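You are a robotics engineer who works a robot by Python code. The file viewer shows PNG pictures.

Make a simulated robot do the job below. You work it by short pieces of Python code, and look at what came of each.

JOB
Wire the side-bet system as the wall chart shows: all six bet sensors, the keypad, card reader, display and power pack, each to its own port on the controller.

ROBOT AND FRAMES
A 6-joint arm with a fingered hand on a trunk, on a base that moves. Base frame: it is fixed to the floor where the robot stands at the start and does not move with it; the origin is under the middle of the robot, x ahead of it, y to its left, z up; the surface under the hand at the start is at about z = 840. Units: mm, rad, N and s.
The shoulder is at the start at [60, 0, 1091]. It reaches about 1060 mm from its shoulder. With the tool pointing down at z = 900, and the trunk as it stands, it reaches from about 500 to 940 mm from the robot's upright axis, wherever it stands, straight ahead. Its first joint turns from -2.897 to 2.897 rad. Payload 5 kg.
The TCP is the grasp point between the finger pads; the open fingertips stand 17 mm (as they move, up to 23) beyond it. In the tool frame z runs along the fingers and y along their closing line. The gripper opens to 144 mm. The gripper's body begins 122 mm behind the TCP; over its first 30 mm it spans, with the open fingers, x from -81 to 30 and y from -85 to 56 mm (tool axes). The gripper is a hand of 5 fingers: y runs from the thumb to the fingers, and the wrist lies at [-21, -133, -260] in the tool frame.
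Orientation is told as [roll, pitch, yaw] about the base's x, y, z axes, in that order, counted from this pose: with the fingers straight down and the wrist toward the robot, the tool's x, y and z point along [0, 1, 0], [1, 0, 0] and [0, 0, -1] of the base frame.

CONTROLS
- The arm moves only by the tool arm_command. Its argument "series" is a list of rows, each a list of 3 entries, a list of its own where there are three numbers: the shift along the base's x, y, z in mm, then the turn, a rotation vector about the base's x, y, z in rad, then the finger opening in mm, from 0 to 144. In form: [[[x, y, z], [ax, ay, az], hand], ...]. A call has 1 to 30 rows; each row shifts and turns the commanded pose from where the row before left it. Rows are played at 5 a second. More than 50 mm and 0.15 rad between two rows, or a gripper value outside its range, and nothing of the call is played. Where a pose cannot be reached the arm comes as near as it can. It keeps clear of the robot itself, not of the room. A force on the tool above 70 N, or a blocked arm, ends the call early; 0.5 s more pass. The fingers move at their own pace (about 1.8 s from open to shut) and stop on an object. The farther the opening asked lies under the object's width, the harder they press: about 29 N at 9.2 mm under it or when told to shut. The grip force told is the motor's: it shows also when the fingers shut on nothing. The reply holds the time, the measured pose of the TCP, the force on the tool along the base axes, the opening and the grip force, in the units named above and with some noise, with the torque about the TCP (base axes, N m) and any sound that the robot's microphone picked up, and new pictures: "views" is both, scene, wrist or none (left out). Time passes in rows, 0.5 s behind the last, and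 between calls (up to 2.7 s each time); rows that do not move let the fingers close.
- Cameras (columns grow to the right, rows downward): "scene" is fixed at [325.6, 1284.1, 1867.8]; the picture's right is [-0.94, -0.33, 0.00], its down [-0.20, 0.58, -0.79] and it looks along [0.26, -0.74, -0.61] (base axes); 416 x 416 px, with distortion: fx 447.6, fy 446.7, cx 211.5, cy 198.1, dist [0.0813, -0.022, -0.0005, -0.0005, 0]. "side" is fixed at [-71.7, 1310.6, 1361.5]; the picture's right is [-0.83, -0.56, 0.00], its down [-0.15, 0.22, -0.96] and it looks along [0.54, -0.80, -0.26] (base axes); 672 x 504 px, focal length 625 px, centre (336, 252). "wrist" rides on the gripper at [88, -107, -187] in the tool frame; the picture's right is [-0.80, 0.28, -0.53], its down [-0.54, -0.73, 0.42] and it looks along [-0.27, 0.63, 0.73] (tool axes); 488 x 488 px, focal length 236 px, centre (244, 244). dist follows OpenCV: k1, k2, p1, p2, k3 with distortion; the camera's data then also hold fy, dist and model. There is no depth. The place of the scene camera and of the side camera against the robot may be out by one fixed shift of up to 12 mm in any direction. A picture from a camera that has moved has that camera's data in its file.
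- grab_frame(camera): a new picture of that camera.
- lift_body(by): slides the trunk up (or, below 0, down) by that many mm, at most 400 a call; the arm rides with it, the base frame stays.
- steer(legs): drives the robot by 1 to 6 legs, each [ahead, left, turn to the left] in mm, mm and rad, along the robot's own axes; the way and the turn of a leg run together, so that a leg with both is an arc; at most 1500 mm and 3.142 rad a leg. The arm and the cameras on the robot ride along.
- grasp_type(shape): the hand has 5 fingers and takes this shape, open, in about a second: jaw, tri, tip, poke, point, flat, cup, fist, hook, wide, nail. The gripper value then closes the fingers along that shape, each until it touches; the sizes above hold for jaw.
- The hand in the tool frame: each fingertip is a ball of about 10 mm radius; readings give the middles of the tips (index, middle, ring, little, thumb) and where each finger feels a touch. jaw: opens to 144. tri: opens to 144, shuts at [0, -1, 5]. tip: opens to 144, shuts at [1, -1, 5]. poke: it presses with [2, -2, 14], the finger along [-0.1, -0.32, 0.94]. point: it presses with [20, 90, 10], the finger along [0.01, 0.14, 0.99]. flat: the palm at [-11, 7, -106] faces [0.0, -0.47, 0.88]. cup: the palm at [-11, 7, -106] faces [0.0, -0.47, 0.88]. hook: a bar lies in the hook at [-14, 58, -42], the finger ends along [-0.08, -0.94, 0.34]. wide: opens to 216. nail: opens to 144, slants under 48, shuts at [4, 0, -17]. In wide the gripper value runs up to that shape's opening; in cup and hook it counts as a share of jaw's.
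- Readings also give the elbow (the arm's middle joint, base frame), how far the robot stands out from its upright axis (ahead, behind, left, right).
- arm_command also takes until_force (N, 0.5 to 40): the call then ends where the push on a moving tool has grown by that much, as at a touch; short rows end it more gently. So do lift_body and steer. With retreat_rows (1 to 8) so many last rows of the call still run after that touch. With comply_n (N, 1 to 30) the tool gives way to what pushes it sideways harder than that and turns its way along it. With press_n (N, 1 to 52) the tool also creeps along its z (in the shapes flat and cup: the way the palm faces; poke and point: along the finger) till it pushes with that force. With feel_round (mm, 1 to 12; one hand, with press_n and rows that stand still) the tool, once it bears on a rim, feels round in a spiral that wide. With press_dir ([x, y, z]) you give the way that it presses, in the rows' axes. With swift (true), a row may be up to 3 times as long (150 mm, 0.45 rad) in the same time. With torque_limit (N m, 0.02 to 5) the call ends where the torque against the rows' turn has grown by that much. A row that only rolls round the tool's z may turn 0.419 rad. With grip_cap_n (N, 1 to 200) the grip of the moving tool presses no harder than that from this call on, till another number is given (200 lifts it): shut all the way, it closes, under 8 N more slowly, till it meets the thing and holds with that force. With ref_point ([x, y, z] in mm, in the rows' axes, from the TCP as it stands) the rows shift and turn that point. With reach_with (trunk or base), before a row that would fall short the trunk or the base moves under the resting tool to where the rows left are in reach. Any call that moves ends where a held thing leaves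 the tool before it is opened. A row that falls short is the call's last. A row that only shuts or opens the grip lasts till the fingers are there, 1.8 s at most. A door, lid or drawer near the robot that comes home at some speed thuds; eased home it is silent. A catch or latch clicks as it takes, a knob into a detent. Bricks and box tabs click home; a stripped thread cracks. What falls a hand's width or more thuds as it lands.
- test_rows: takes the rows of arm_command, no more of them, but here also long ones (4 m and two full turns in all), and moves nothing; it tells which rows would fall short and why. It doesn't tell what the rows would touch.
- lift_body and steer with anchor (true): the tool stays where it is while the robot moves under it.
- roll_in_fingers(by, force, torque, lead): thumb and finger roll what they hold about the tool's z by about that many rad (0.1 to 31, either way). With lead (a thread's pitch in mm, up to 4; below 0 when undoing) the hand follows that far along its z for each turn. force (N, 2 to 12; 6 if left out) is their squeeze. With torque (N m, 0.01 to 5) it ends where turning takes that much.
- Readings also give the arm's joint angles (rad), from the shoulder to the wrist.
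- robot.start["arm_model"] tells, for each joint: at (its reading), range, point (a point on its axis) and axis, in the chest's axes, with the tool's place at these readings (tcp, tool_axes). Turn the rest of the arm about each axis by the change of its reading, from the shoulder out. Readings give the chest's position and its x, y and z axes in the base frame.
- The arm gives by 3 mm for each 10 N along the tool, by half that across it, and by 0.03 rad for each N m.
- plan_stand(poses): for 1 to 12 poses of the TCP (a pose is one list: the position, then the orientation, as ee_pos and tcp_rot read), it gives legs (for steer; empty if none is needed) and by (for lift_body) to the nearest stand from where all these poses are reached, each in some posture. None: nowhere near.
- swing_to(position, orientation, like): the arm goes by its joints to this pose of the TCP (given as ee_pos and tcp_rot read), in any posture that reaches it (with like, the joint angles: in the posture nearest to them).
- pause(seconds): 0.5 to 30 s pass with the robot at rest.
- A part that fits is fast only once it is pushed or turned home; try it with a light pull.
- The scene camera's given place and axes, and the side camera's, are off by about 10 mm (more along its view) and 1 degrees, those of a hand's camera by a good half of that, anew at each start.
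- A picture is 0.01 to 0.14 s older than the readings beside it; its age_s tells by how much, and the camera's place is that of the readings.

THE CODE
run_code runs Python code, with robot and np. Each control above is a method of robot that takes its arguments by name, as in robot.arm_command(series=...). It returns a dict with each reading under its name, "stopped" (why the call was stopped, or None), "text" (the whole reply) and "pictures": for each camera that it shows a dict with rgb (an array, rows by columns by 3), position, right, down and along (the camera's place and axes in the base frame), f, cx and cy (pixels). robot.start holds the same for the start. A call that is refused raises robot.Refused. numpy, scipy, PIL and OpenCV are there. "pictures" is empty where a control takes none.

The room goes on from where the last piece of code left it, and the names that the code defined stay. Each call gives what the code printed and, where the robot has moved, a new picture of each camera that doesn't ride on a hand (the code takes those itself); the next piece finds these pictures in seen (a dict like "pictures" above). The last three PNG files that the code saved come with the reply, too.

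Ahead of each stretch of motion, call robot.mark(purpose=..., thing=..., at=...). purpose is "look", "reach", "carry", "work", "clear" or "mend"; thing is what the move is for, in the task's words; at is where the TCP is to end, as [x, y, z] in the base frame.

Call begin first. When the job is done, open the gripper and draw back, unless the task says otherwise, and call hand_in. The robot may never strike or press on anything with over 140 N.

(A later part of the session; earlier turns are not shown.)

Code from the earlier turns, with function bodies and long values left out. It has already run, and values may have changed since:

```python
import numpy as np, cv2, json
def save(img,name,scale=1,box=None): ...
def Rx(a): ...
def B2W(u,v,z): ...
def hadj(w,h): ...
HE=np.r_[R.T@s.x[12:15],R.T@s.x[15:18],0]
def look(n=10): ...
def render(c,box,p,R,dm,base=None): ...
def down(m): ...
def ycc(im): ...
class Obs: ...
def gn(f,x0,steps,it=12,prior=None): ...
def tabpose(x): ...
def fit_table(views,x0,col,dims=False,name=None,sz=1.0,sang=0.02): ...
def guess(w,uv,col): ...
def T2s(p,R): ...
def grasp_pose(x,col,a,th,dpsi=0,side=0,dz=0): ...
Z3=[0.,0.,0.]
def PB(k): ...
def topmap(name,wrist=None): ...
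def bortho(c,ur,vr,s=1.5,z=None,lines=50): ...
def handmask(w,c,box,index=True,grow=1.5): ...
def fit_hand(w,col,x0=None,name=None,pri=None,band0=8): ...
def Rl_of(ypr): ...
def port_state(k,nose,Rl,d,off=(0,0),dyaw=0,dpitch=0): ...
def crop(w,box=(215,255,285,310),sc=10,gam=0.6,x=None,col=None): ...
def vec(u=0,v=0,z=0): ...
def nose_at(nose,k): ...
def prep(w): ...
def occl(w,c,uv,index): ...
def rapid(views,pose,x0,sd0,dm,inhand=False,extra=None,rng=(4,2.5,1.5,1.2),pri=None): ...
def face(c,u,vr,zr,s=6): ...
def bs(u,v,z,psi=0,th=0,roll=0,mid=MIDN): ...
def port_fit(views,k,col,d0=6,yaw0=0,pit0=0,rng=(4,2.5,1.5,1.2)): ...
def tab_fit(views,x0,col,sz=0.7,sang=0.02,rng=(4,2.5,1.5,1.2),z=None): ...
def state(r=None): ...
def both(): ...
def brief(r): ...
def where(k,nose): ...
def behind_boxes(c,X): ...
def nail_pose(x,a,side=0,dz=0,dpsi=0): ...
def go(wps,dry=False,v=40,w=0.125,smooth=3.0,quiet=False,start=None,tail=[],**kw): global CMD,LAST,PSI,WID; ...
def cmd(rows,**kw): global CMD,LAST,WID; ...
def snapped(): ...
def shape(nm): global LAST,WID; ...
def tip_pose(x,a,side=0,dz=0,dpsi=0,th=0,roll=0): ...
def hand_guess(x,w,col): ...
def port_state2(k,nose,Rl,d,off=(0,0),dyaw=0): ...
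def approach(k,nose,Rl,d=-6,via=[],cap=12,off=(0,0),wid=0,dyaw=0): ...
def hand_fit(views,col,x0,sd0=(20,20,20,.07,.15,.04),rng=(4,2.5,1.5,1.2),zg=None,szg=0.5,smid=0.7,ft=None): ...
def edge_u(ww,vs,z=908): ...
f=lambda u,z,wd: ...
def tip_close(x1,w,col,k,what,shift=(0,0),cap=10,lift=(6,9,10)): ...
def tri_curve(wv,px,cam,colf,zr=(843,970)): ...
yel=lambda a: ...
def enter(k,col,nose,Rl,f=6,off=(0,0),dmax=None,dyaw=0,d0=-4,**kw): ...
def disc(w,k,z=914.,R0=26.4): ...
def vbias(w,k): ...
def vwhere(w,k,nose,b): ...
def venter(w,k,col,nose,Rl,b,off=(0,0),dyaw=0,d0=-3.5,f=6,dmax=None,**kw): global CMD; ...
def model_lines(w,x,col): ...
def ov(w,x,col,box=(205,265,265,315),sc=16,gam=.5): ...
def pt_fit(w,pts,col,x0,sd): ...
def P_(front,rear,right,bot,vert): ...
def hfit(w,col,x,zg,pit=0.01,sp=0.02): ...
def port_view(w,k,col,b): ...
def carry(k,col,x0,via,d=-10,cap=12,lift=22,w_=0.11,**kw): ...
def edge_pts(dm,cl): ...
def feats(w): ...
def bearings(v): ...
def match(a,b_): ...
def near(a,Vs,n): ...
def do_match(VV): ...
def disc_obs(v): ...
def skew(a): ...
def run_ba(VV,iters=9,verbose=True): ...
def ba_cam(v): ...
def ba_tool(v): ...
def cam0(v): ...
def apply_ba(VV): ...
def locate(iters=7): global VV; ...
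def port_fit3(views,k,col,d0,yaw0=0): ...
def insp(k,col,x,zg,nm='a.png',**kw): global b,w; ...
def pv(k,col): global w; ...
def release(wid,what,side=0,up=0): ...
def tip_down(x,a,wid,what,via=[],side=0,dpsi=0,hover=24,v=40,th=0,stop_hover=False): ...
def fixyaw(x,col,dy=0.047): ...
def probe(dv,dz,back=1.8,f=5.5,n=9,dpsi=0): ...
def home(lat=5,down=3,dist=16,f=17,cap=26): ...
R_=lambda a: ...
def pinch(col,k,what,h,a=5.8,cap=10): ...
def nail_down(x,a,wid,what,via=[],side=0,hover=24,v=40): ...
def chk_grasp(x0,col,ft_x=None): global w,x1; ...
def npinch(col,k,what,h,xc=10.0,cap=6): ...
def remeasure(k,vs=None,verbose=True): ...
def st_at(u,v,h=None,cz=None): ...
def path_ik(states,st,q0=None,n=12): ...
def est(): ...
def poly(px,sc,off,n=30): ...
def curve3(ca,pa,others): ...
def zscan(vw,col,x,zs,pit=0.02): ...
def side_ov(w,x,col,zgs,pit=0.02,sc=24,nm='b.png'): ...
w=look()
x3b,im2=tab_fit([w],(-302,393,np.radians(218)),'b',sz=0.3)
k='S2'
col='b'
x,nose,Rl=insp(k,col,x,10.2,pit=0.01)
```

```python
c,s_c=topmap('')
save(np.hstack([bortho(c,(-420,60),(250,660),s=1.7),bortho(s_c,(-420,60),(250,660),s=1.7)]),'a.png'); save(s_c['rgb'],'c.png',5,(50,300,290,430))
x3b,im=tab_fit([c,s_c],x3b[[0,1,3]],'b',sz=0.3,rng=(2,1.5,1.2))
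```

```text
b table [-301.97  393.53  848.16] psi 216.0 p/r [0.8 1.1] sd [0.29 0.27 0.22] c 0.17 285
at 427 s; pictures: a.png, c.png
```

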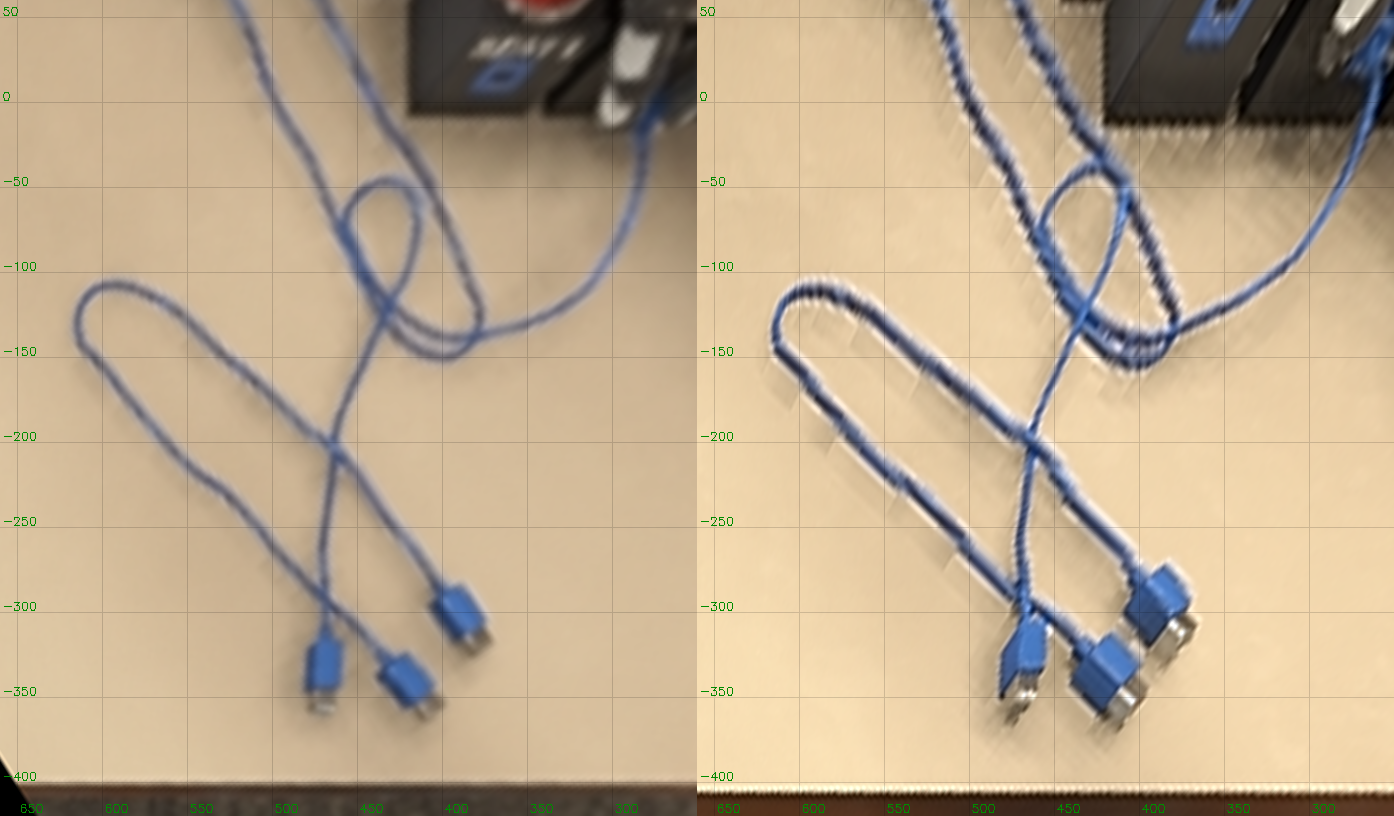

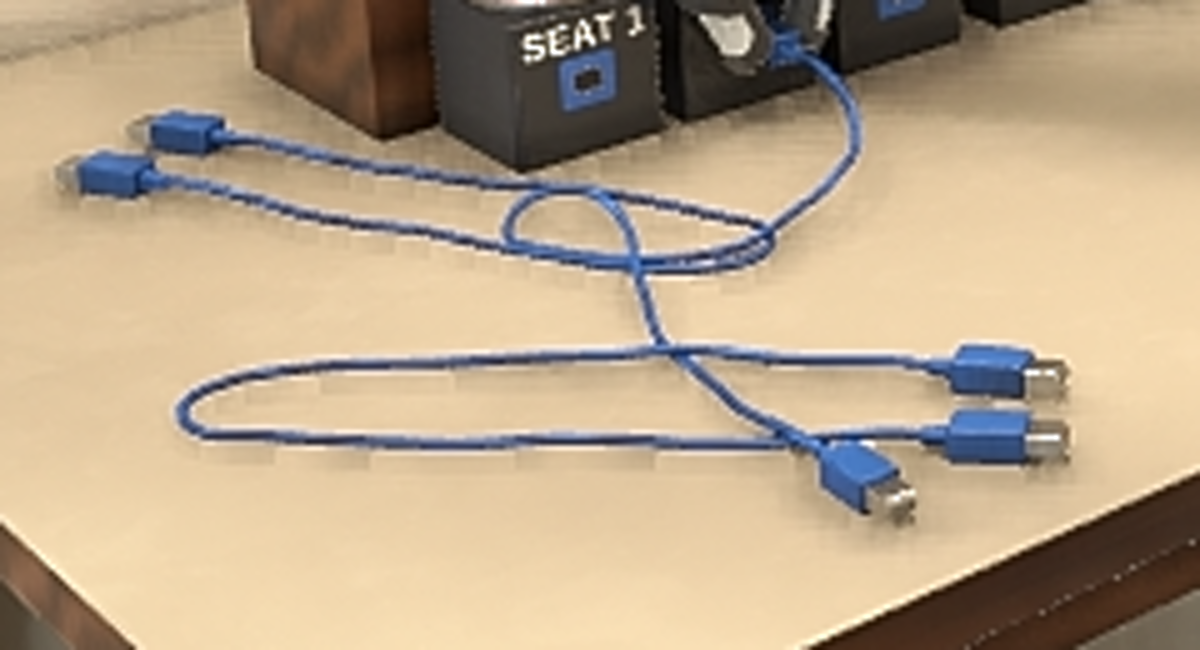

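```python
release(26,'plug in seat 2',side=-0.7,up=0.7)
s_=both()
t=tip_down(x3b,5.8,26,'blue lead for seat 1',via=[(s_[0]-7,s_[1],s_[2]+20,0,0,0,26,9),(-90,320,940,0.25,0,0,26,25),(-250,385,935,2.9,0,0,26,40)],hover=24,v=25)
h=chk_grasp(x3b,'b')
```

```text
t 428.8 pos [-30.7 307.  884.8] F [-0.5 -0.  -0.1] T [ 0.01  0.01 -0.01] w 28.5 g 0.0 tips [0.7, 23.0, 6.0] [0.2, -24.1, 4.2]
rows 38 ikerr 0.0 margins [2.31 1.28 0.49 1.51 0.72 0.4 ] min|j6| 0.71 maxstep 0.25 end [-0.31  0.18  0.    1.87  0.16  1.64 -2.6 ]
t 435.2 pos [-264.8  391.1  918.1] F [0.2 0.4 0.7] T [-0.01  0.01  0.  ] w 28.0 g 0.0 tips [0.7, 23.0, 6.0] [0.2, -24.1, 4.2]
t 437.2 pos [-295.3  399.5  861.2] F [-0.5 -0.4  0.3] T [-0.01  0.04  0.01] w 28.0 g 0.1 tips [0.7, 23.0, 6.0] [0.2, -24.1, 4.2]
   err [0.83 0.63 1.96] [-0.   0.1 -0. ]
b table [-301.1   394.08  848.08] psi 215.9 p/r [-0.1  0.7] sd [0.17 0.26 0.3 ] c 0.18 100
  in tool [ 8.14 -1.29 13.25] [-0.1  0.   2.2] a 5.7 [0.7, 23.0, 6.0] [0.2, -24.1, 4.2]
at 437 s; pictures: scene, side, a.png
```

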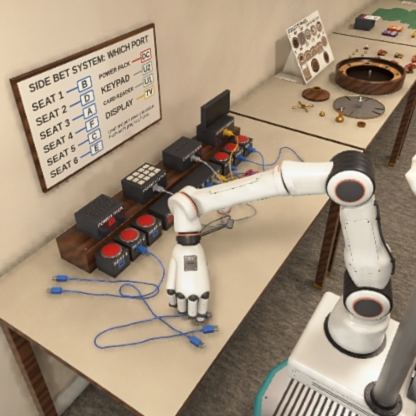

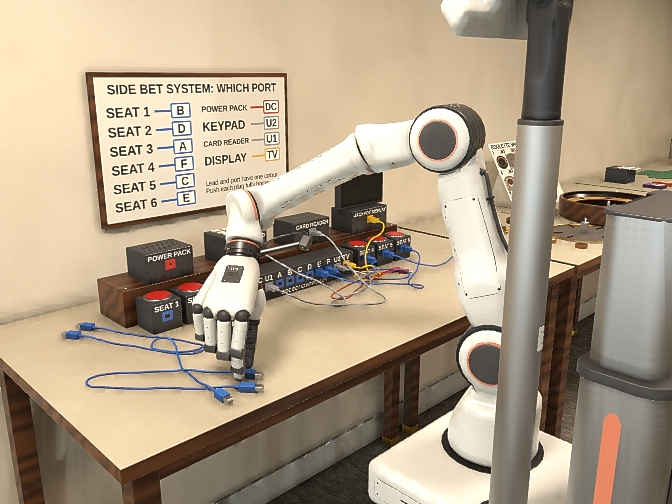

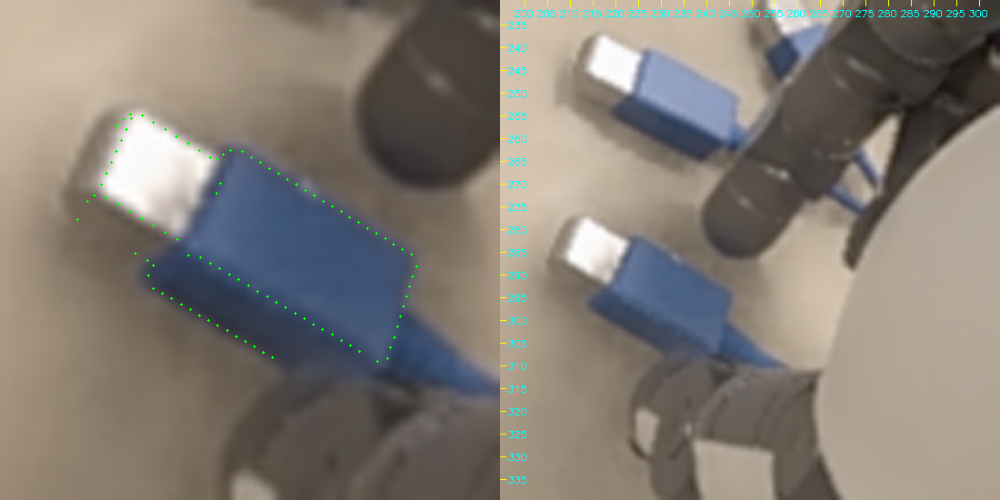

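```python
k='S1'; col='b'
x0,ok=pinch(col,k,'blue lead for seat 1',h); print(ok,x0)
x0[:2]=[9.2,-3.0]
if ok:
    carry(k,col,x0,[(-240,440,965,2.9,0,0,0,35),(-175,480,1020,1.5,0,0,0,35),(-150,430,985,0.25,0,0,0,35),(-115,390,910,0,0,0,0,30)],d=-10,cap=16,w_=0.12)
    x,nose,Rl=insp(k,col,x0,10.2,pit=0.01)
```

```text
t 439.3 pos [-294.7  399.3  858.4] F [ 1.  -1.2  2.6] T [-0.1  -0.04  0.02] w 14.9 g 10.3 tips [1.2, 14.7, 5.0] [-0.3, -17.7, 3.6]
   > mean force: [0.21, -0.38, 1.43]
   > touch: [[0.8, 7.2, 4.7], -, -, -, [2.2, -13.0, 7.2]]
True [ 8.1  -2.2  10.02  0.    0.01  0.06]
rows 41 ikerr 0.0 margins [2.08 1.25 0.69 1.41 0.55 0.4 ] min|j6| 0.87 maxstep 0.23 end [-0.58  0.81  0.    0.88 -1.45  2.31  1.27]
t 445.9 pos [-157.5  445.   992.5] F [-0.6  0.2 -0.3] T [ 0.01 -0.01  0.01] w 13.2 g 16.3 tips [1.3, 15.5, 5.3] [2.2, -16.8, 3.8]
   > touch: [[2.0, 7.7, 5.3], -, -, -, [1.7, -8.4, 3.7]]
t 448.4 pos [-53.1 383.3 882.3] F [-0.  -0.3 -0.3] T [-0.    0.02  0.01] w 13.2 g 16.0 tips [1.3, 15.5, 5.3] [2.2, -16.8, 3.8]
   > touch: [[1.3, 8.0, 5.7], -, -, -, [2.4, -7.7, 3.6]]
   err [ 0.22  0.3  -2.61] [ 0.4 -0.3 -0.1]
   located [-51.37 382.03 883.14] corr [ 0.7  -0.36 -0.02] sd [0.22 0.47 0.27]
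inhand [ 9.78 -1.16 10.2 ] ypr [-2.2  0.5  3.2] sd [1.  1.1 1.5] nose [35.16 -0.18 10.42] c 0.14 75
   nose [-8.33 -2.67 -2.52] plug ypr [-1.9  0.  -0.4] hand [ 0.3  0.3 -3.6]
at 448 s; pictures: scene, side, a.png
```

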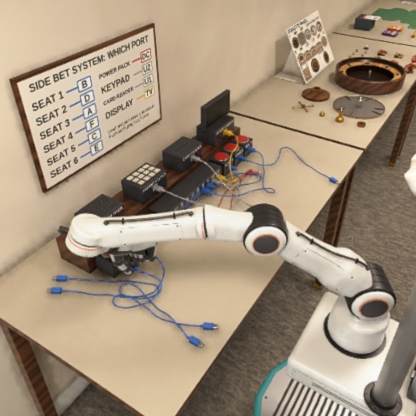

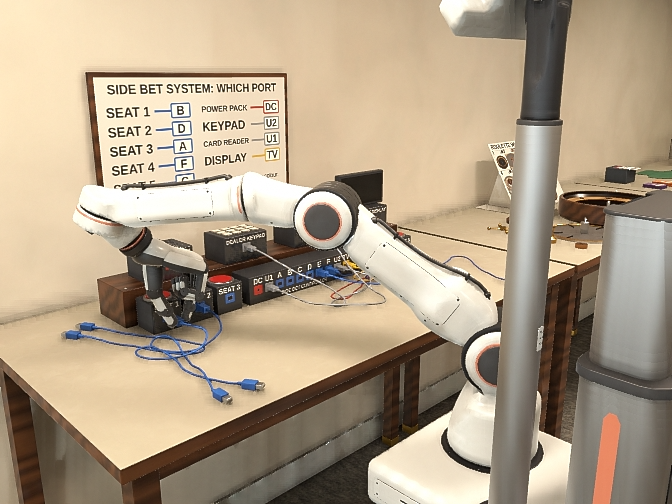

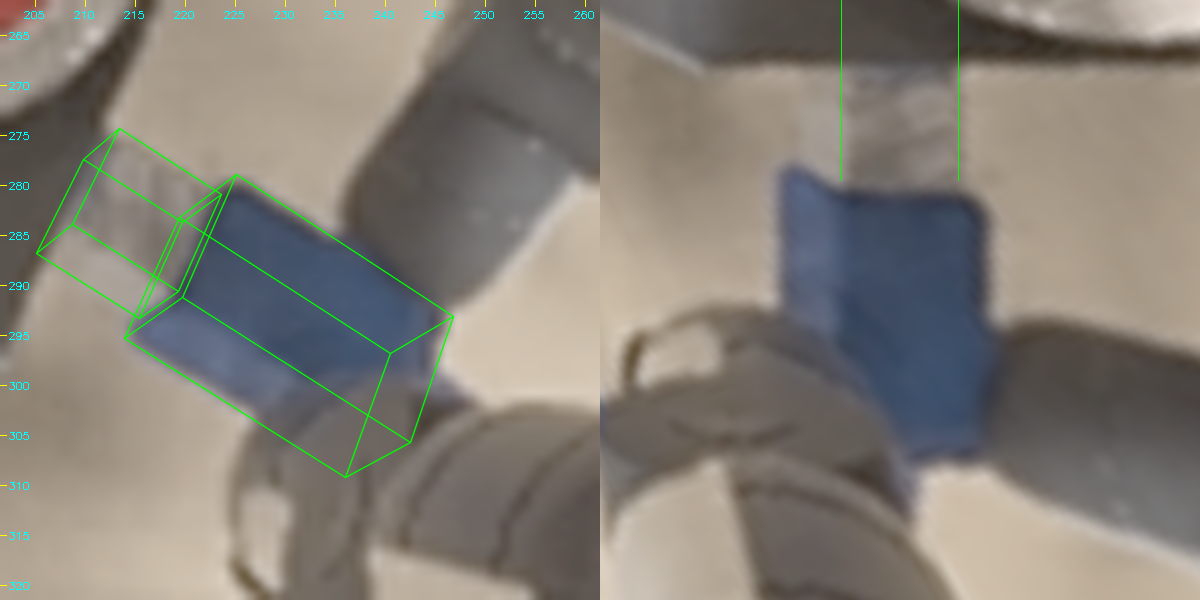

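```python
x,nose,Rl=fixyaw(x,col,0.04)
venter(w,k,col,nose,Rl,(0,0),off=(0.4,0.1),d0=-4.5,f=6.5,grip_cap_n=16)
x,nose,Rl=insp(k,col,x,10.2,pit=0.01)
```

```text
t 451.1 pos [-37.9 386.6 884.2] F [-2.3  0.   0.4] T [-0.    0.02 -0.01] w 13.3 g 15.6 tips [1.3, 15.5, 5.3] [1.7, -16.4, 4.2]
   > touch: [[2.2, 6.7, 5.0], -, -, -, [0.7, -8.3, 4.4]]
   > stopped in row 11: the force on the tool changed by as much as was asked; the commanded pose now lies on the row's line, as far along as the tool got
   located [-36.45 385.   885.78] corr [ 0.14 -0.    0.3 ] sd [0.23 0.42 0.25]
inhand [ 9.41 -1.39 10.28] ypr [-2.8  0.5  3.1] sd [1.9 1.1 1.7] nose [34.78 -0.14 10.51] c 0.09 27
   nose [6.27 0.06 0.27] plug ypr [-3.  -0.4 -0.2] hand [-0.1  0.8 -3.3]
at 451 s; pictures: scene, side, a.png
```

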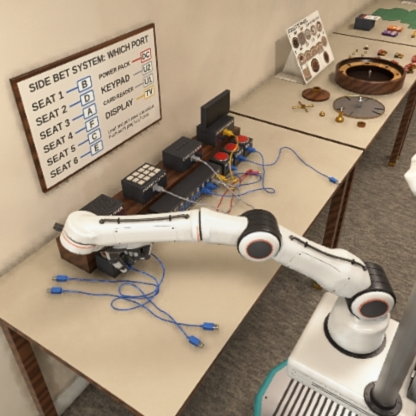

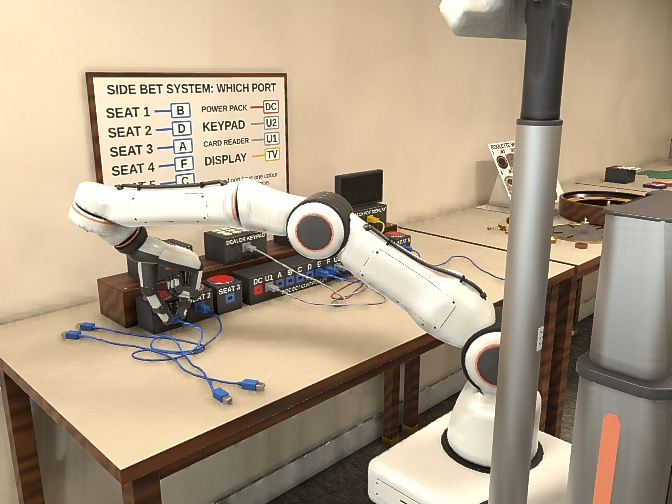

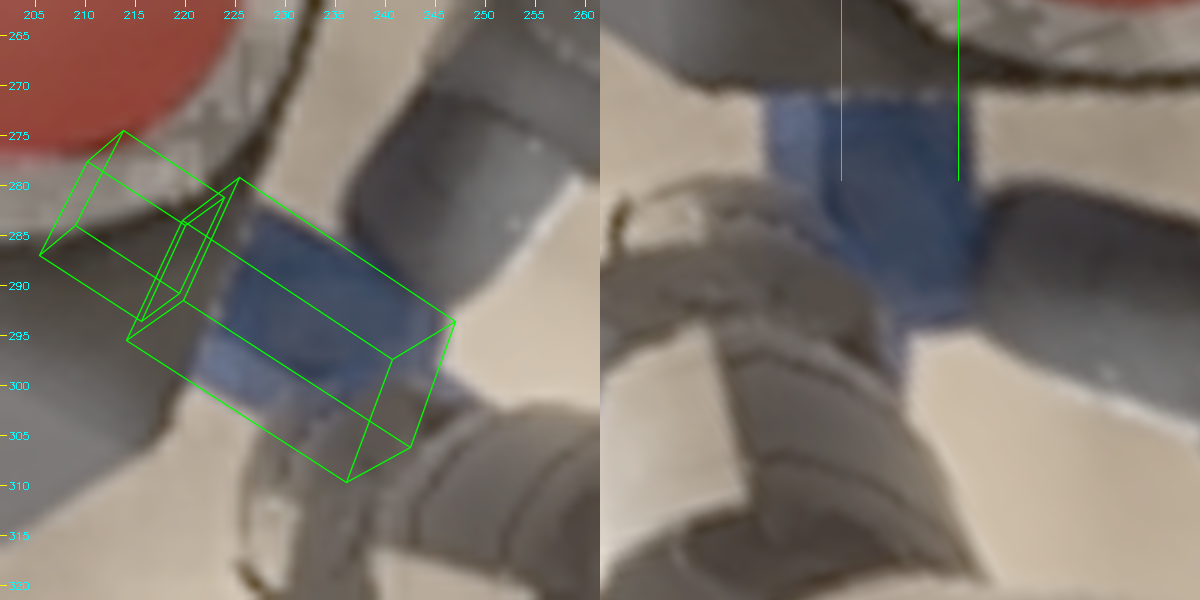

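```python
print(home(lat=1.5,down=0.6,dist=17,f=19,cap=26))
pv(k,col)
```

```text
t 454.1 pos [-29.1 389.5 885.1] F [-7.8 -1.6  3.2] T [-0.05  0.01 -0.06] w 11.3 g 26.1 tips [0.5, 15.5, 5.9] [-1.7, -15.8, 3.9]
   > touch: [[0.4, 9.1, 4.5], -, -, -, [-1.5, -6.8, 3.1]]
   > heard: snap
   > stopped in row 12: the force on the tool changed by as much as was asked; the commanded pose now lies on the row's line, as far along as the tool got
True
   located [-28.41 387.39 885.75] corr [ 1.01  0.02 -0.34] sd [0.24 0.36 0.24]
at 454 s; pictures: scene, side, a.png
```

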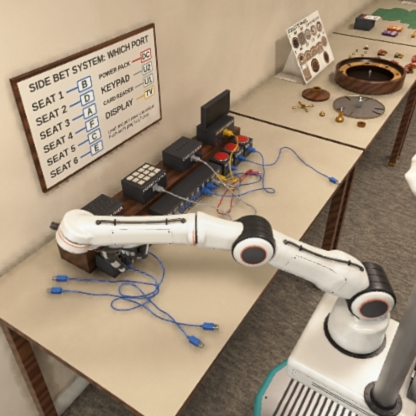

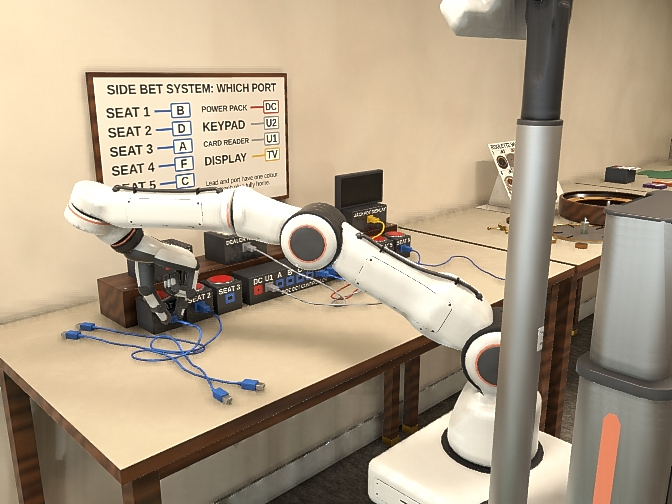

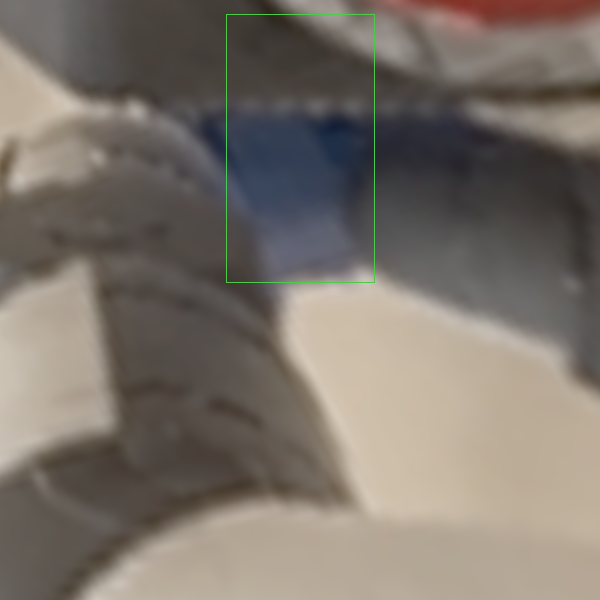

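```python
c,s_c=topmap('')
save(np.hstack([bortho(c,(-420,60),(250,660),s=1.7),bortho(s_c,(-420,60),(250,660),s=1.7)]),'a.png'); save(s_c['rgb'],'c.png',6,(90,305,290,420))
```

```text
at 454 s; pictures: a.png, c.png
```

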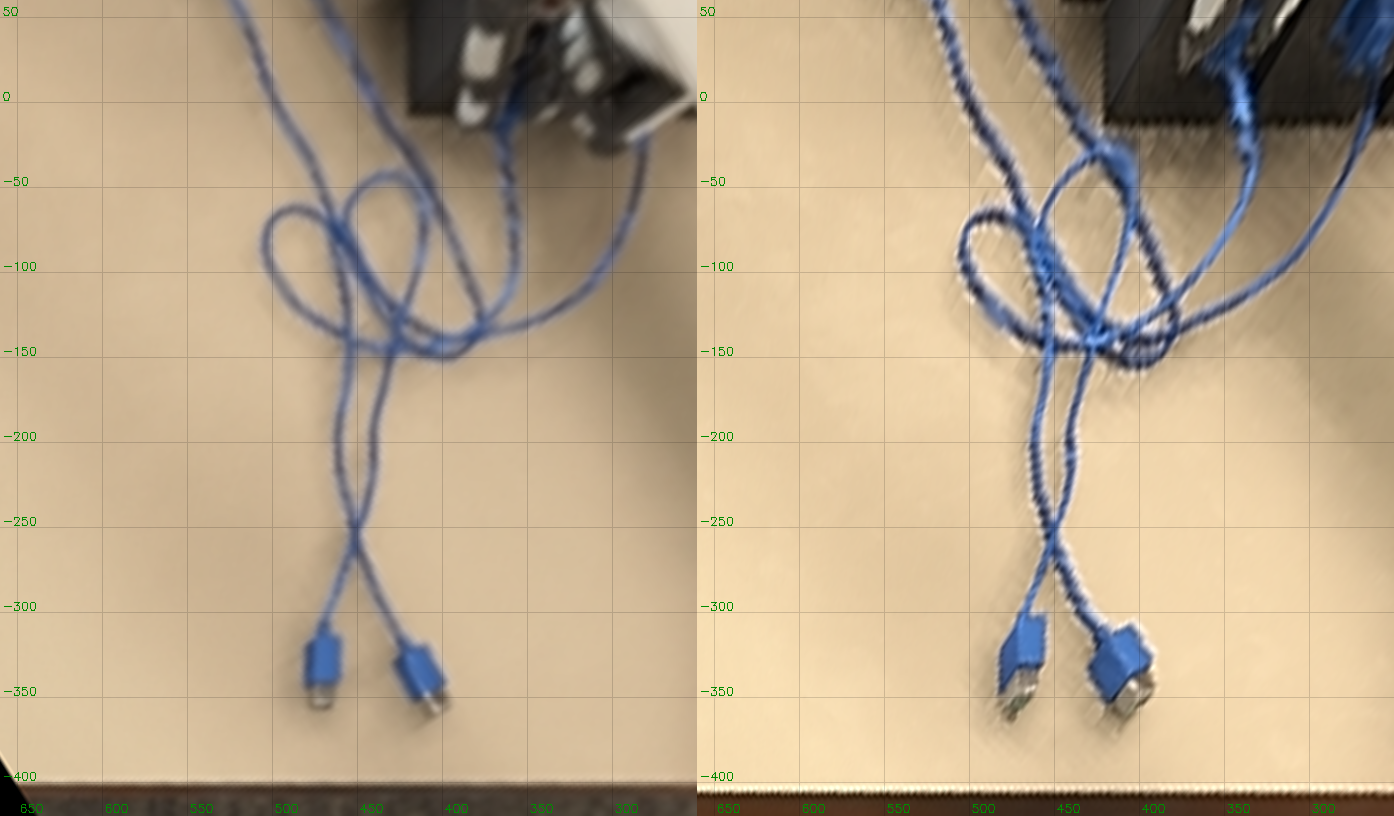

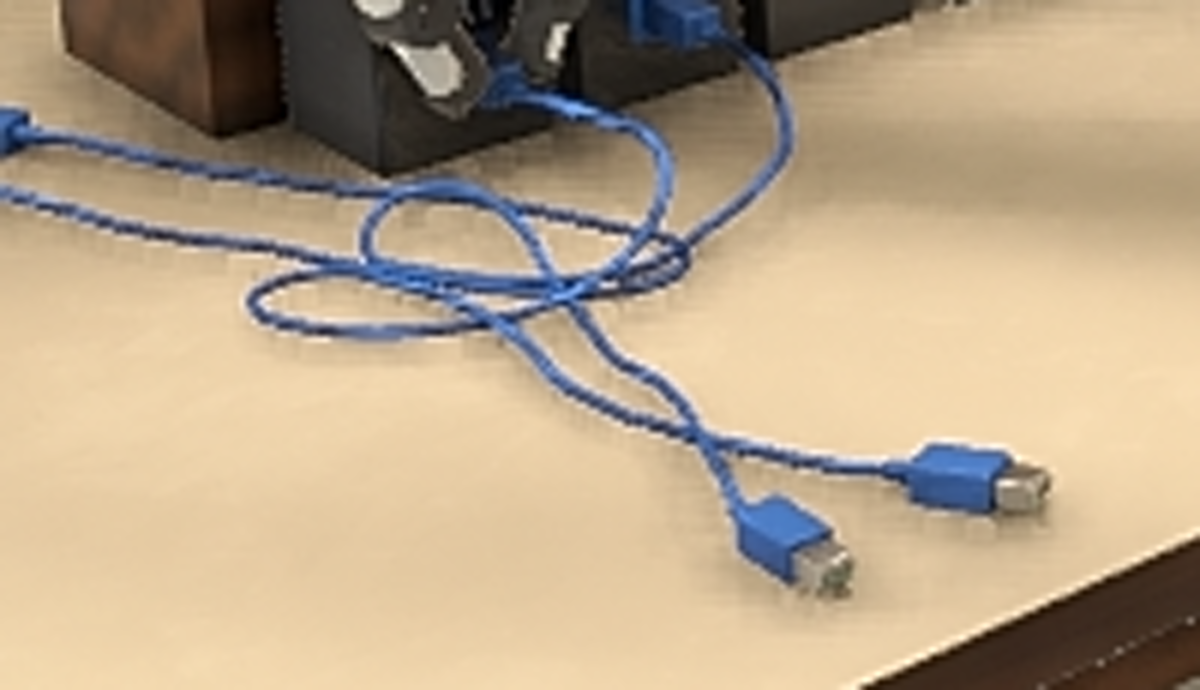

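```python
x2b,im=tab_fit([c,s_c],(-329,470,np.radians(177)),'b',sz=0.3,rng=(2,1.5,1.2))
release(26,'plug in seat 1',side=-0.7,up=0.7)
s_=both()
robot.mark(purpose='reach',thing='free plug of the seat 2 lead',at=[float(q) for q in B2W(x2b[0]+7,x2b[1],858)])
go([(s_[0]-7,s_[1],s_[2]+20,0,0,0,26,9),(-90,385,940,0.2,0,0,26,25),(-205,390,950,0.95,0,0,26,35)])
w=look(); locate(); cw=hadj(w,HE)|{'rgb':w['rgb']}; save(bortho(cw,(-300,0),(290,540),s=4,z=846),'b.png'); save(w['rgb'],'a.png',2)
```

```text
b table [-330.68  472.36  848.22] psi 180.1 p/r [0.6 0.7] sd [0.37 0.25 0.25] c 0.18 252
t 455.7 pos [-28.4 387.5 883.5] F [ 0.4  0.3 -0.2] T [-0.01 -0.01 -0.01] w 24.8 g 0.1 tips [0.5, 22.7, 5.9] [-0.9, -24.2, 4.3]
rows 14 ikerr 0.0 margins [2.13 1.15 0.66 1.34 0.45 1.73] min|j6| 1.46 maxstep 0.15 end [-0.74  0.01  0.    1.84 -1.09  1.46  1.16]
t 458.8 pos [-206.8  391.7  952.4] F [-0.2  0.8 -0.1] T [-0.02 -0.    0.02] w 24.8 g 0.0 tips [0.5, 22.7, 5.9] [-0.9, -24.2, 4.3]
   err [-1.35 -0.16  2.53] [ 0.   0.  -0.3]
   located [-206.16  389.74  952.33] corr [0.27 0.67 0.05] sd [0.58 0.41 0.64]
at 459 s; pictures: scene, side, b.png, a.png
```

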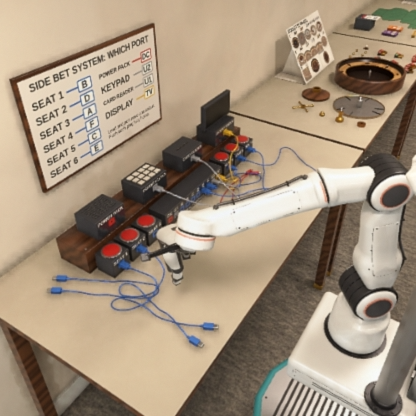

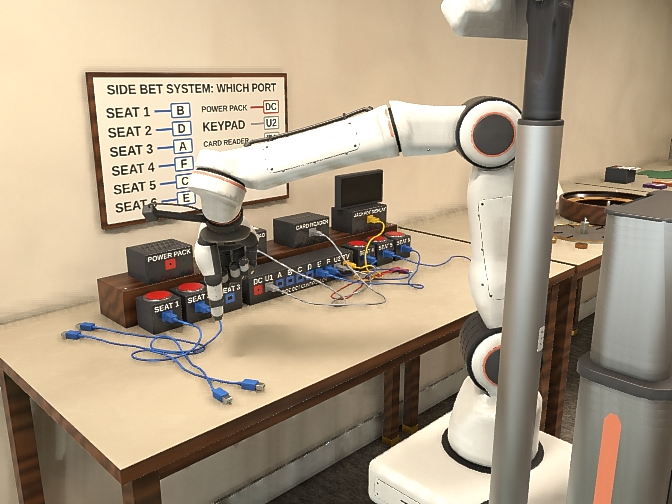

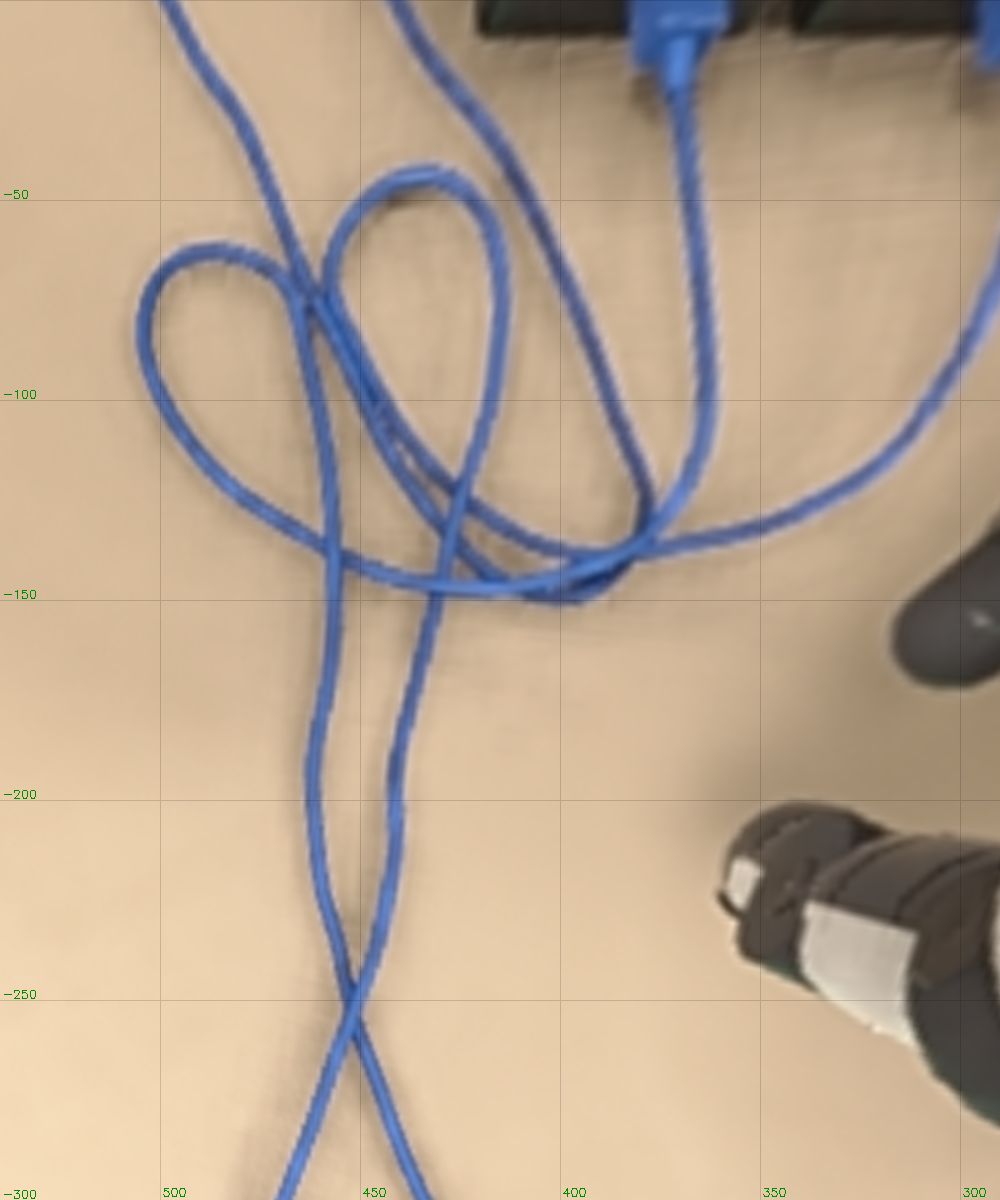

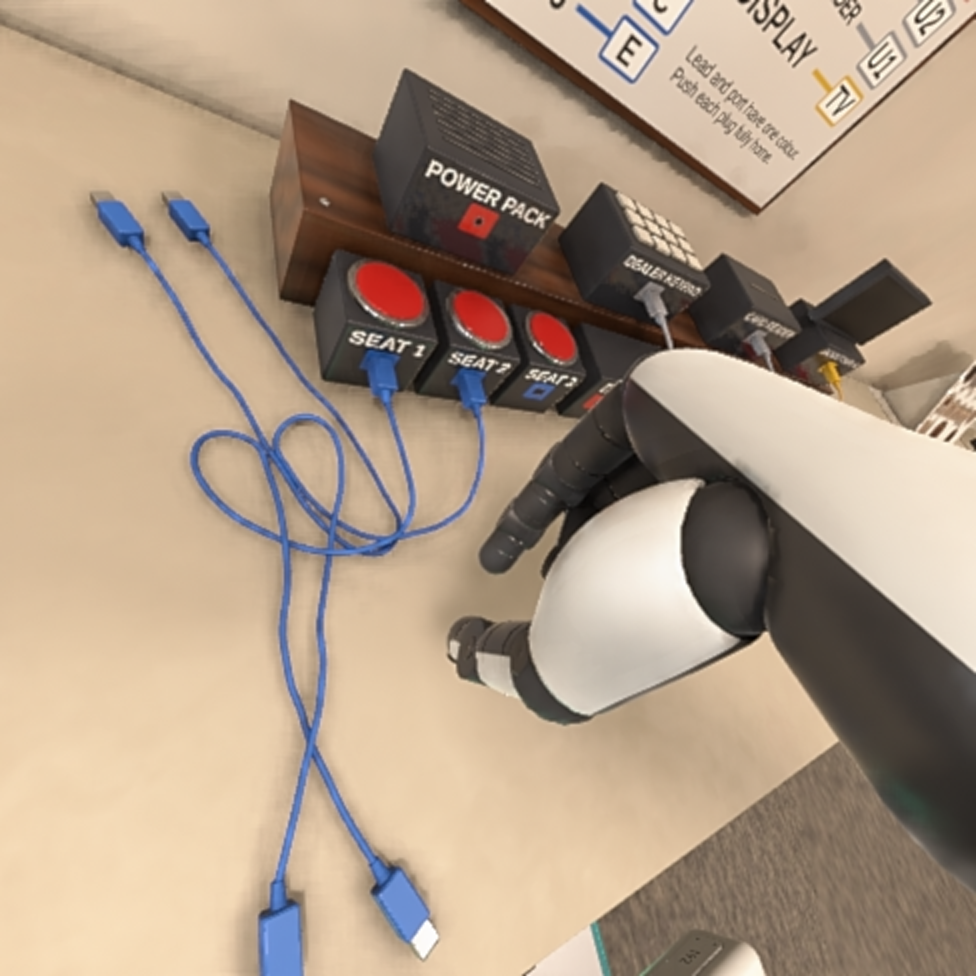

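```python
t=tip_down(x2b,5.0,26,'free plug of the seat 2 lead',via=[(-295,450,915,2.6,0,0,26,35)],hover=24,v=25)
h=chk_grasp(x2b,'b')
```

```text
rows 22 ikerr 0.0 margins [2.12 1.21 0.4  1.77 1.43 1.16] min|j6| 0.68 maxstep 0.26 end [-0.48 -0.03  0.    2.12  0.53  1.02 -1.84]
t 463.6 pos [-322.9  473.   860. ] F [0.3 0.2 0.7] T [-0.03 -0.02 -0.01] w 24.7 g 0.2 tips [0.5, 22.7, 5.9] [-0.9, -24.2, 4.3]
   err [-0.6  -0.21  0.55] [0.1 0.4 0.2]
b table [-329.26  472.74  848.11] psi 181.1 p/r [0.2 0.5] sd [0.22 0.23 0.3 ] c 0.24 118
  in tool [ 6.46 -0.41 11.64] [0.9 0.5 1.9] a 6.7 [0.5, 22.7, 5.9] [-0.9, -24.2, 4.3]
at 464 s; pictures: scene, side, a.png
```

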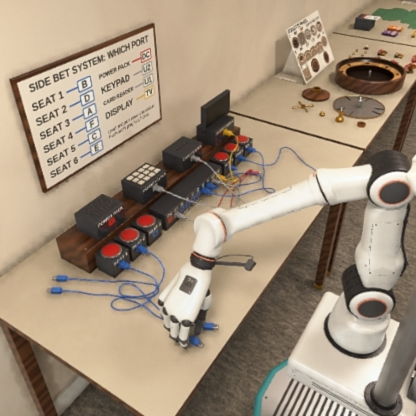

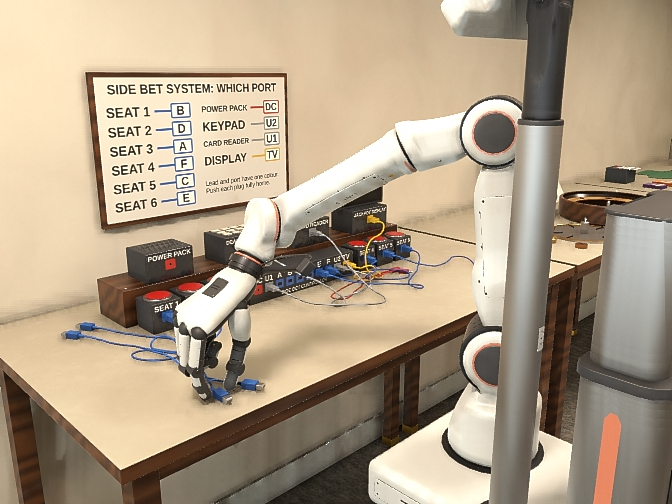

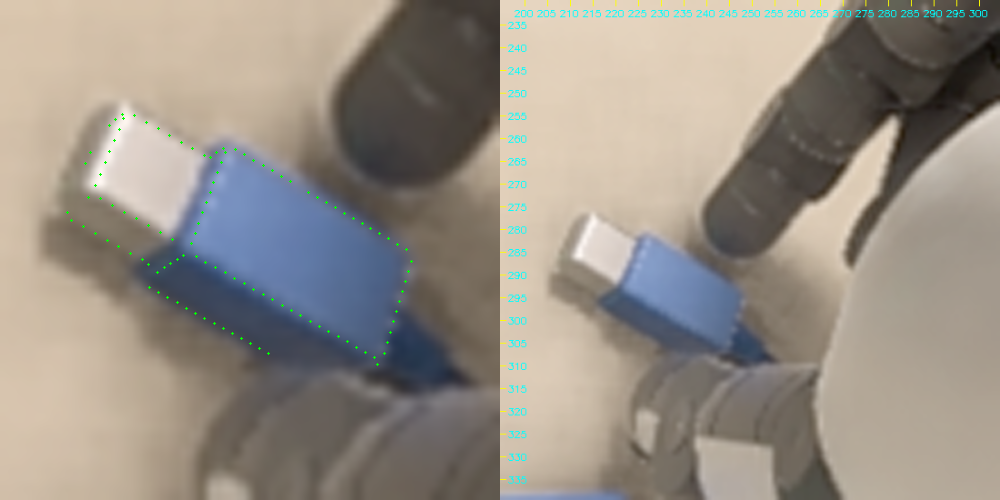

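```python
k='D'; col='b'
x0,ok=pinch(col,k,'free plug of the seat 2 lead',h,a=5.0); print(ok,x0)
x0[:2]=[x0[0]+1.0,-2.4]
if ok:
    s_=est()
    go([(*s_[:2],s_[2]+22,*s_[3:],0,10),(-275,445,945,2.3,0,0,0,30),(-245,400,975,0.8,0,0,0,30),(-235,280,970,0,0,0,0,35),(-200,50,950,0,0,0,0,35),(-150,-18,945,0,0,0,0,30)],w=0.12,smooth=2,grip_cap_n=16)
    w=look(); locate(); x,nose,Rl,im=hfit(w,col,x0,10.2,pit=0.01); save(w['rgb'],'a.png',2)
    c,s_c=topmap(''); save(s_c['rgb'],'c.png',4,(120,240,420,420))
```

```text
t 465.1 pos [-319.8  473.9  857.7] F [-0.4 -0.7  2. ] T [-0.09  0.   -0.02] w 11.7 g 10.1 tips [1.2, 13.4, 5.7] [0.3, -19.1, 3.8]
   > mean force: [-0.54, -1.33, 4.42]
   > touch: [[0.8, 6.4, 4.4], -, -, -, [1.1, -12.9, 7.1]]
True [ 8.9  -2.2  10.07  0.    0.02  0.06]
rows 40 ikerr 0.0 margins [2.03 1.2  0.44 1.6  0.76 1.17] min|j6| 0.75 maxstep 0.24 end [ 0.07  0.12  0.    1.72 -1.13  1.57  1.23]
t 471.6 pos [-231.8  261.1  968.1] F [ 0.   0.8 -0.5] T [-0.04 -0.04  0.01] w 9.3 g 16.5 tips [1.4, 13.8, 6.6] [-0.8, -16.8, 3.7]
   > touch: [[1.0, 7.7, 5.4], -, -, -, [-0.4, -9.1, 4.9]]
t 474.1 pos [-150.6  -18.7  944.8] F [ 0.4  0.8 -0.5] T [ 0.03 -0.03  0.04] w 9.3 g 16.2 tips [1.4, 13.8, 6.6] [1.3, -17.2, 4.1]
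   > touch: [[1.2, 7.6, 4.8], -, -, -, [1.1, -9.1, 4.6]]
   err [-0.38 -2.07 -0.37] [-0.1 -0.5 -0.2]
   located [-150.44  -20.03  944.46] corr [0.26 0.27 0.39] sd [0.2  0.27 0.25]
inhand [11.83 -1.94 10.1 ] ypr [-2.   0.3  3.5] sd [0.8 1.  1.5] nose [37.21 -1.06 10.24] c 0.19 106
at 474 s; pictures: scene, side, a.png, c.png
```

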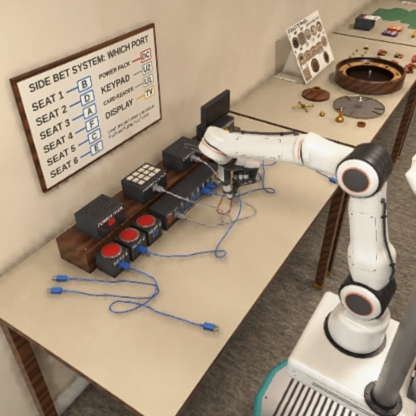

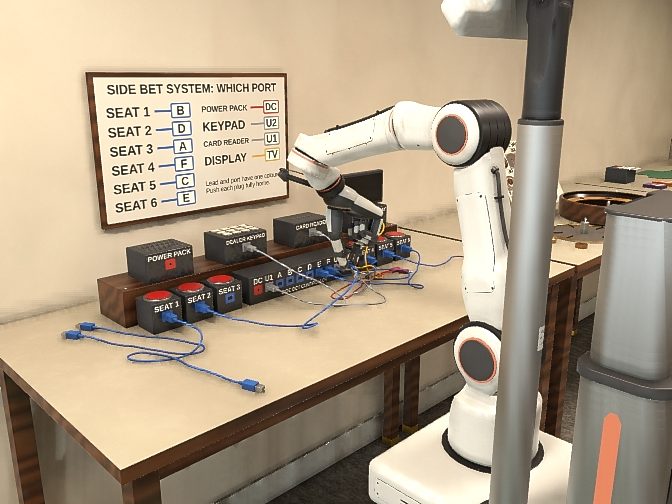

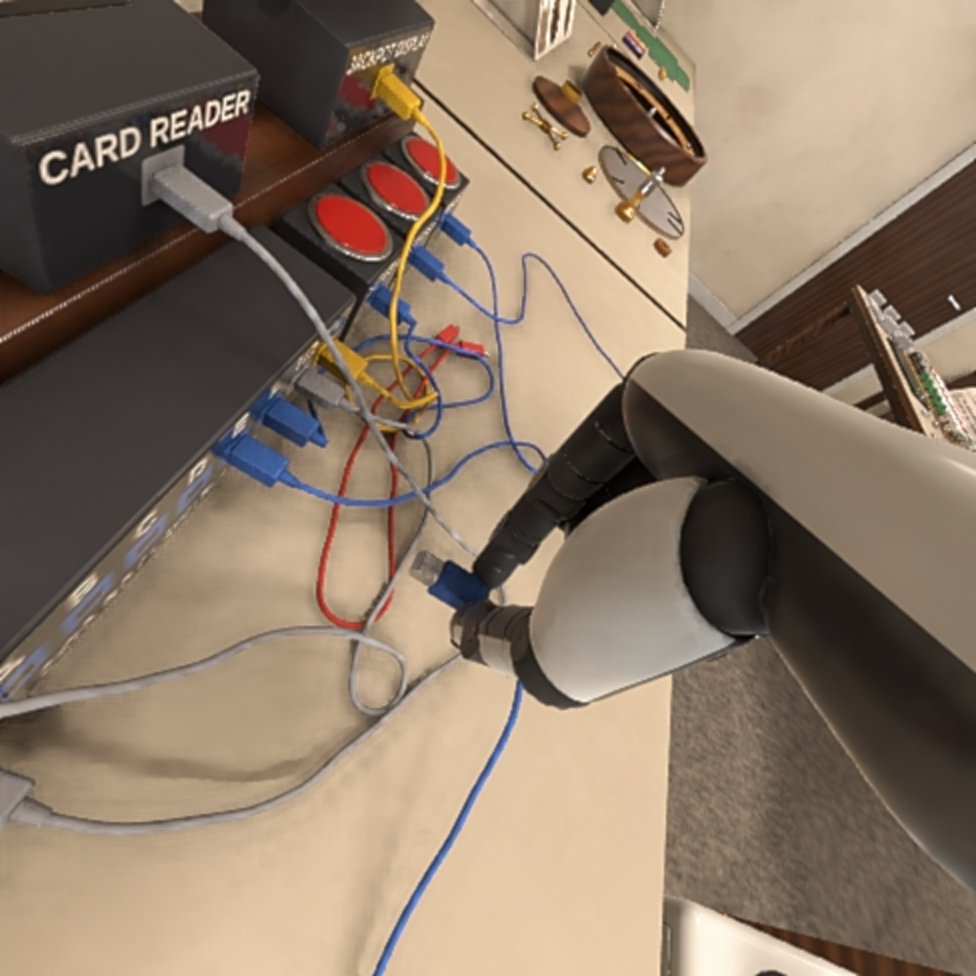

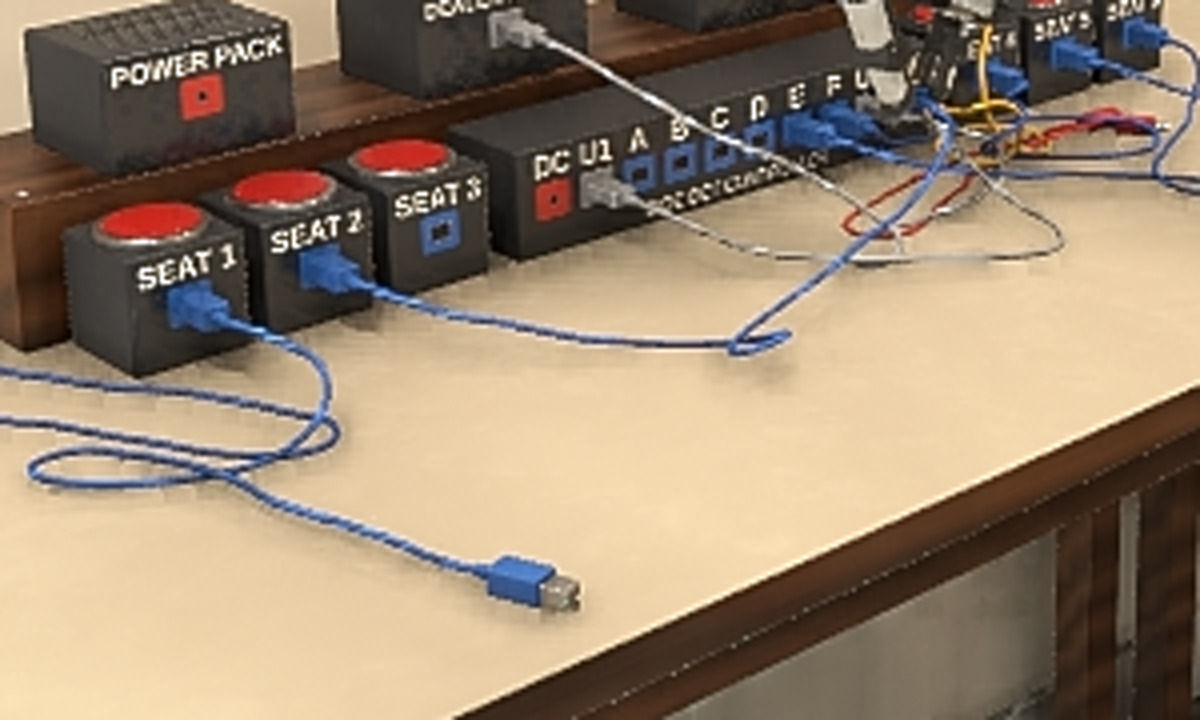

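```python
go([(*port_state(k,nose,Rl,-40)[:2],905,0.02,0,-0.03,0,25),(*port_state(k,nose,Rl,-24),0,15),(*port_state(k,nose,Rl,-10),0,8)],w=0.11,smooth=2,grip_cap_n=16)
x,nose,Rl=insp(k,col,x,10.2,pit=0.01)
```

```text
rows 9 ikerr 0.0 margins [2.79 1.6  0.85 1.68 1.3  1.67] min|j6| 1.49 maxstep 0.06 end [ 0.04  0.4   0.    1.52 -1.18  1.5   1.32]
t 476.2 pos [-54.5 -21.7 883.7] F [-0.2  0.3 -0.3] T [-0.02  0.01  0.03] w 9.0 g 16.5 tips [1.4, 13.8, 6.6] [-0.3, -17.8, 4.1]
   > touch: [[0.9, 7.3, 5.1], -, -, -, [0.4, -9.3, 5.1]]
   err [ 0.4  -0.69 -1.77] [ 0.2 -0.2 -0.2]
   located [-53.7  -23.53 883.72] corr [0.84 0.51 0.13] sd [0.27 0.67 0.38]
inhand [10.67 -2.05 10.1 ] ypr [-1.   0.3  4. ] sd [1.  1.1 1.4] nose [36.06 -1.61 10.22] c 0.19 101
   nose [-10.25  -0.16  -2.07] plug ypr [1.2 0.3 0.3] hand [ 2.2 -0.  -3.7]
at 476 s; pictures: scene, side, a.png
```

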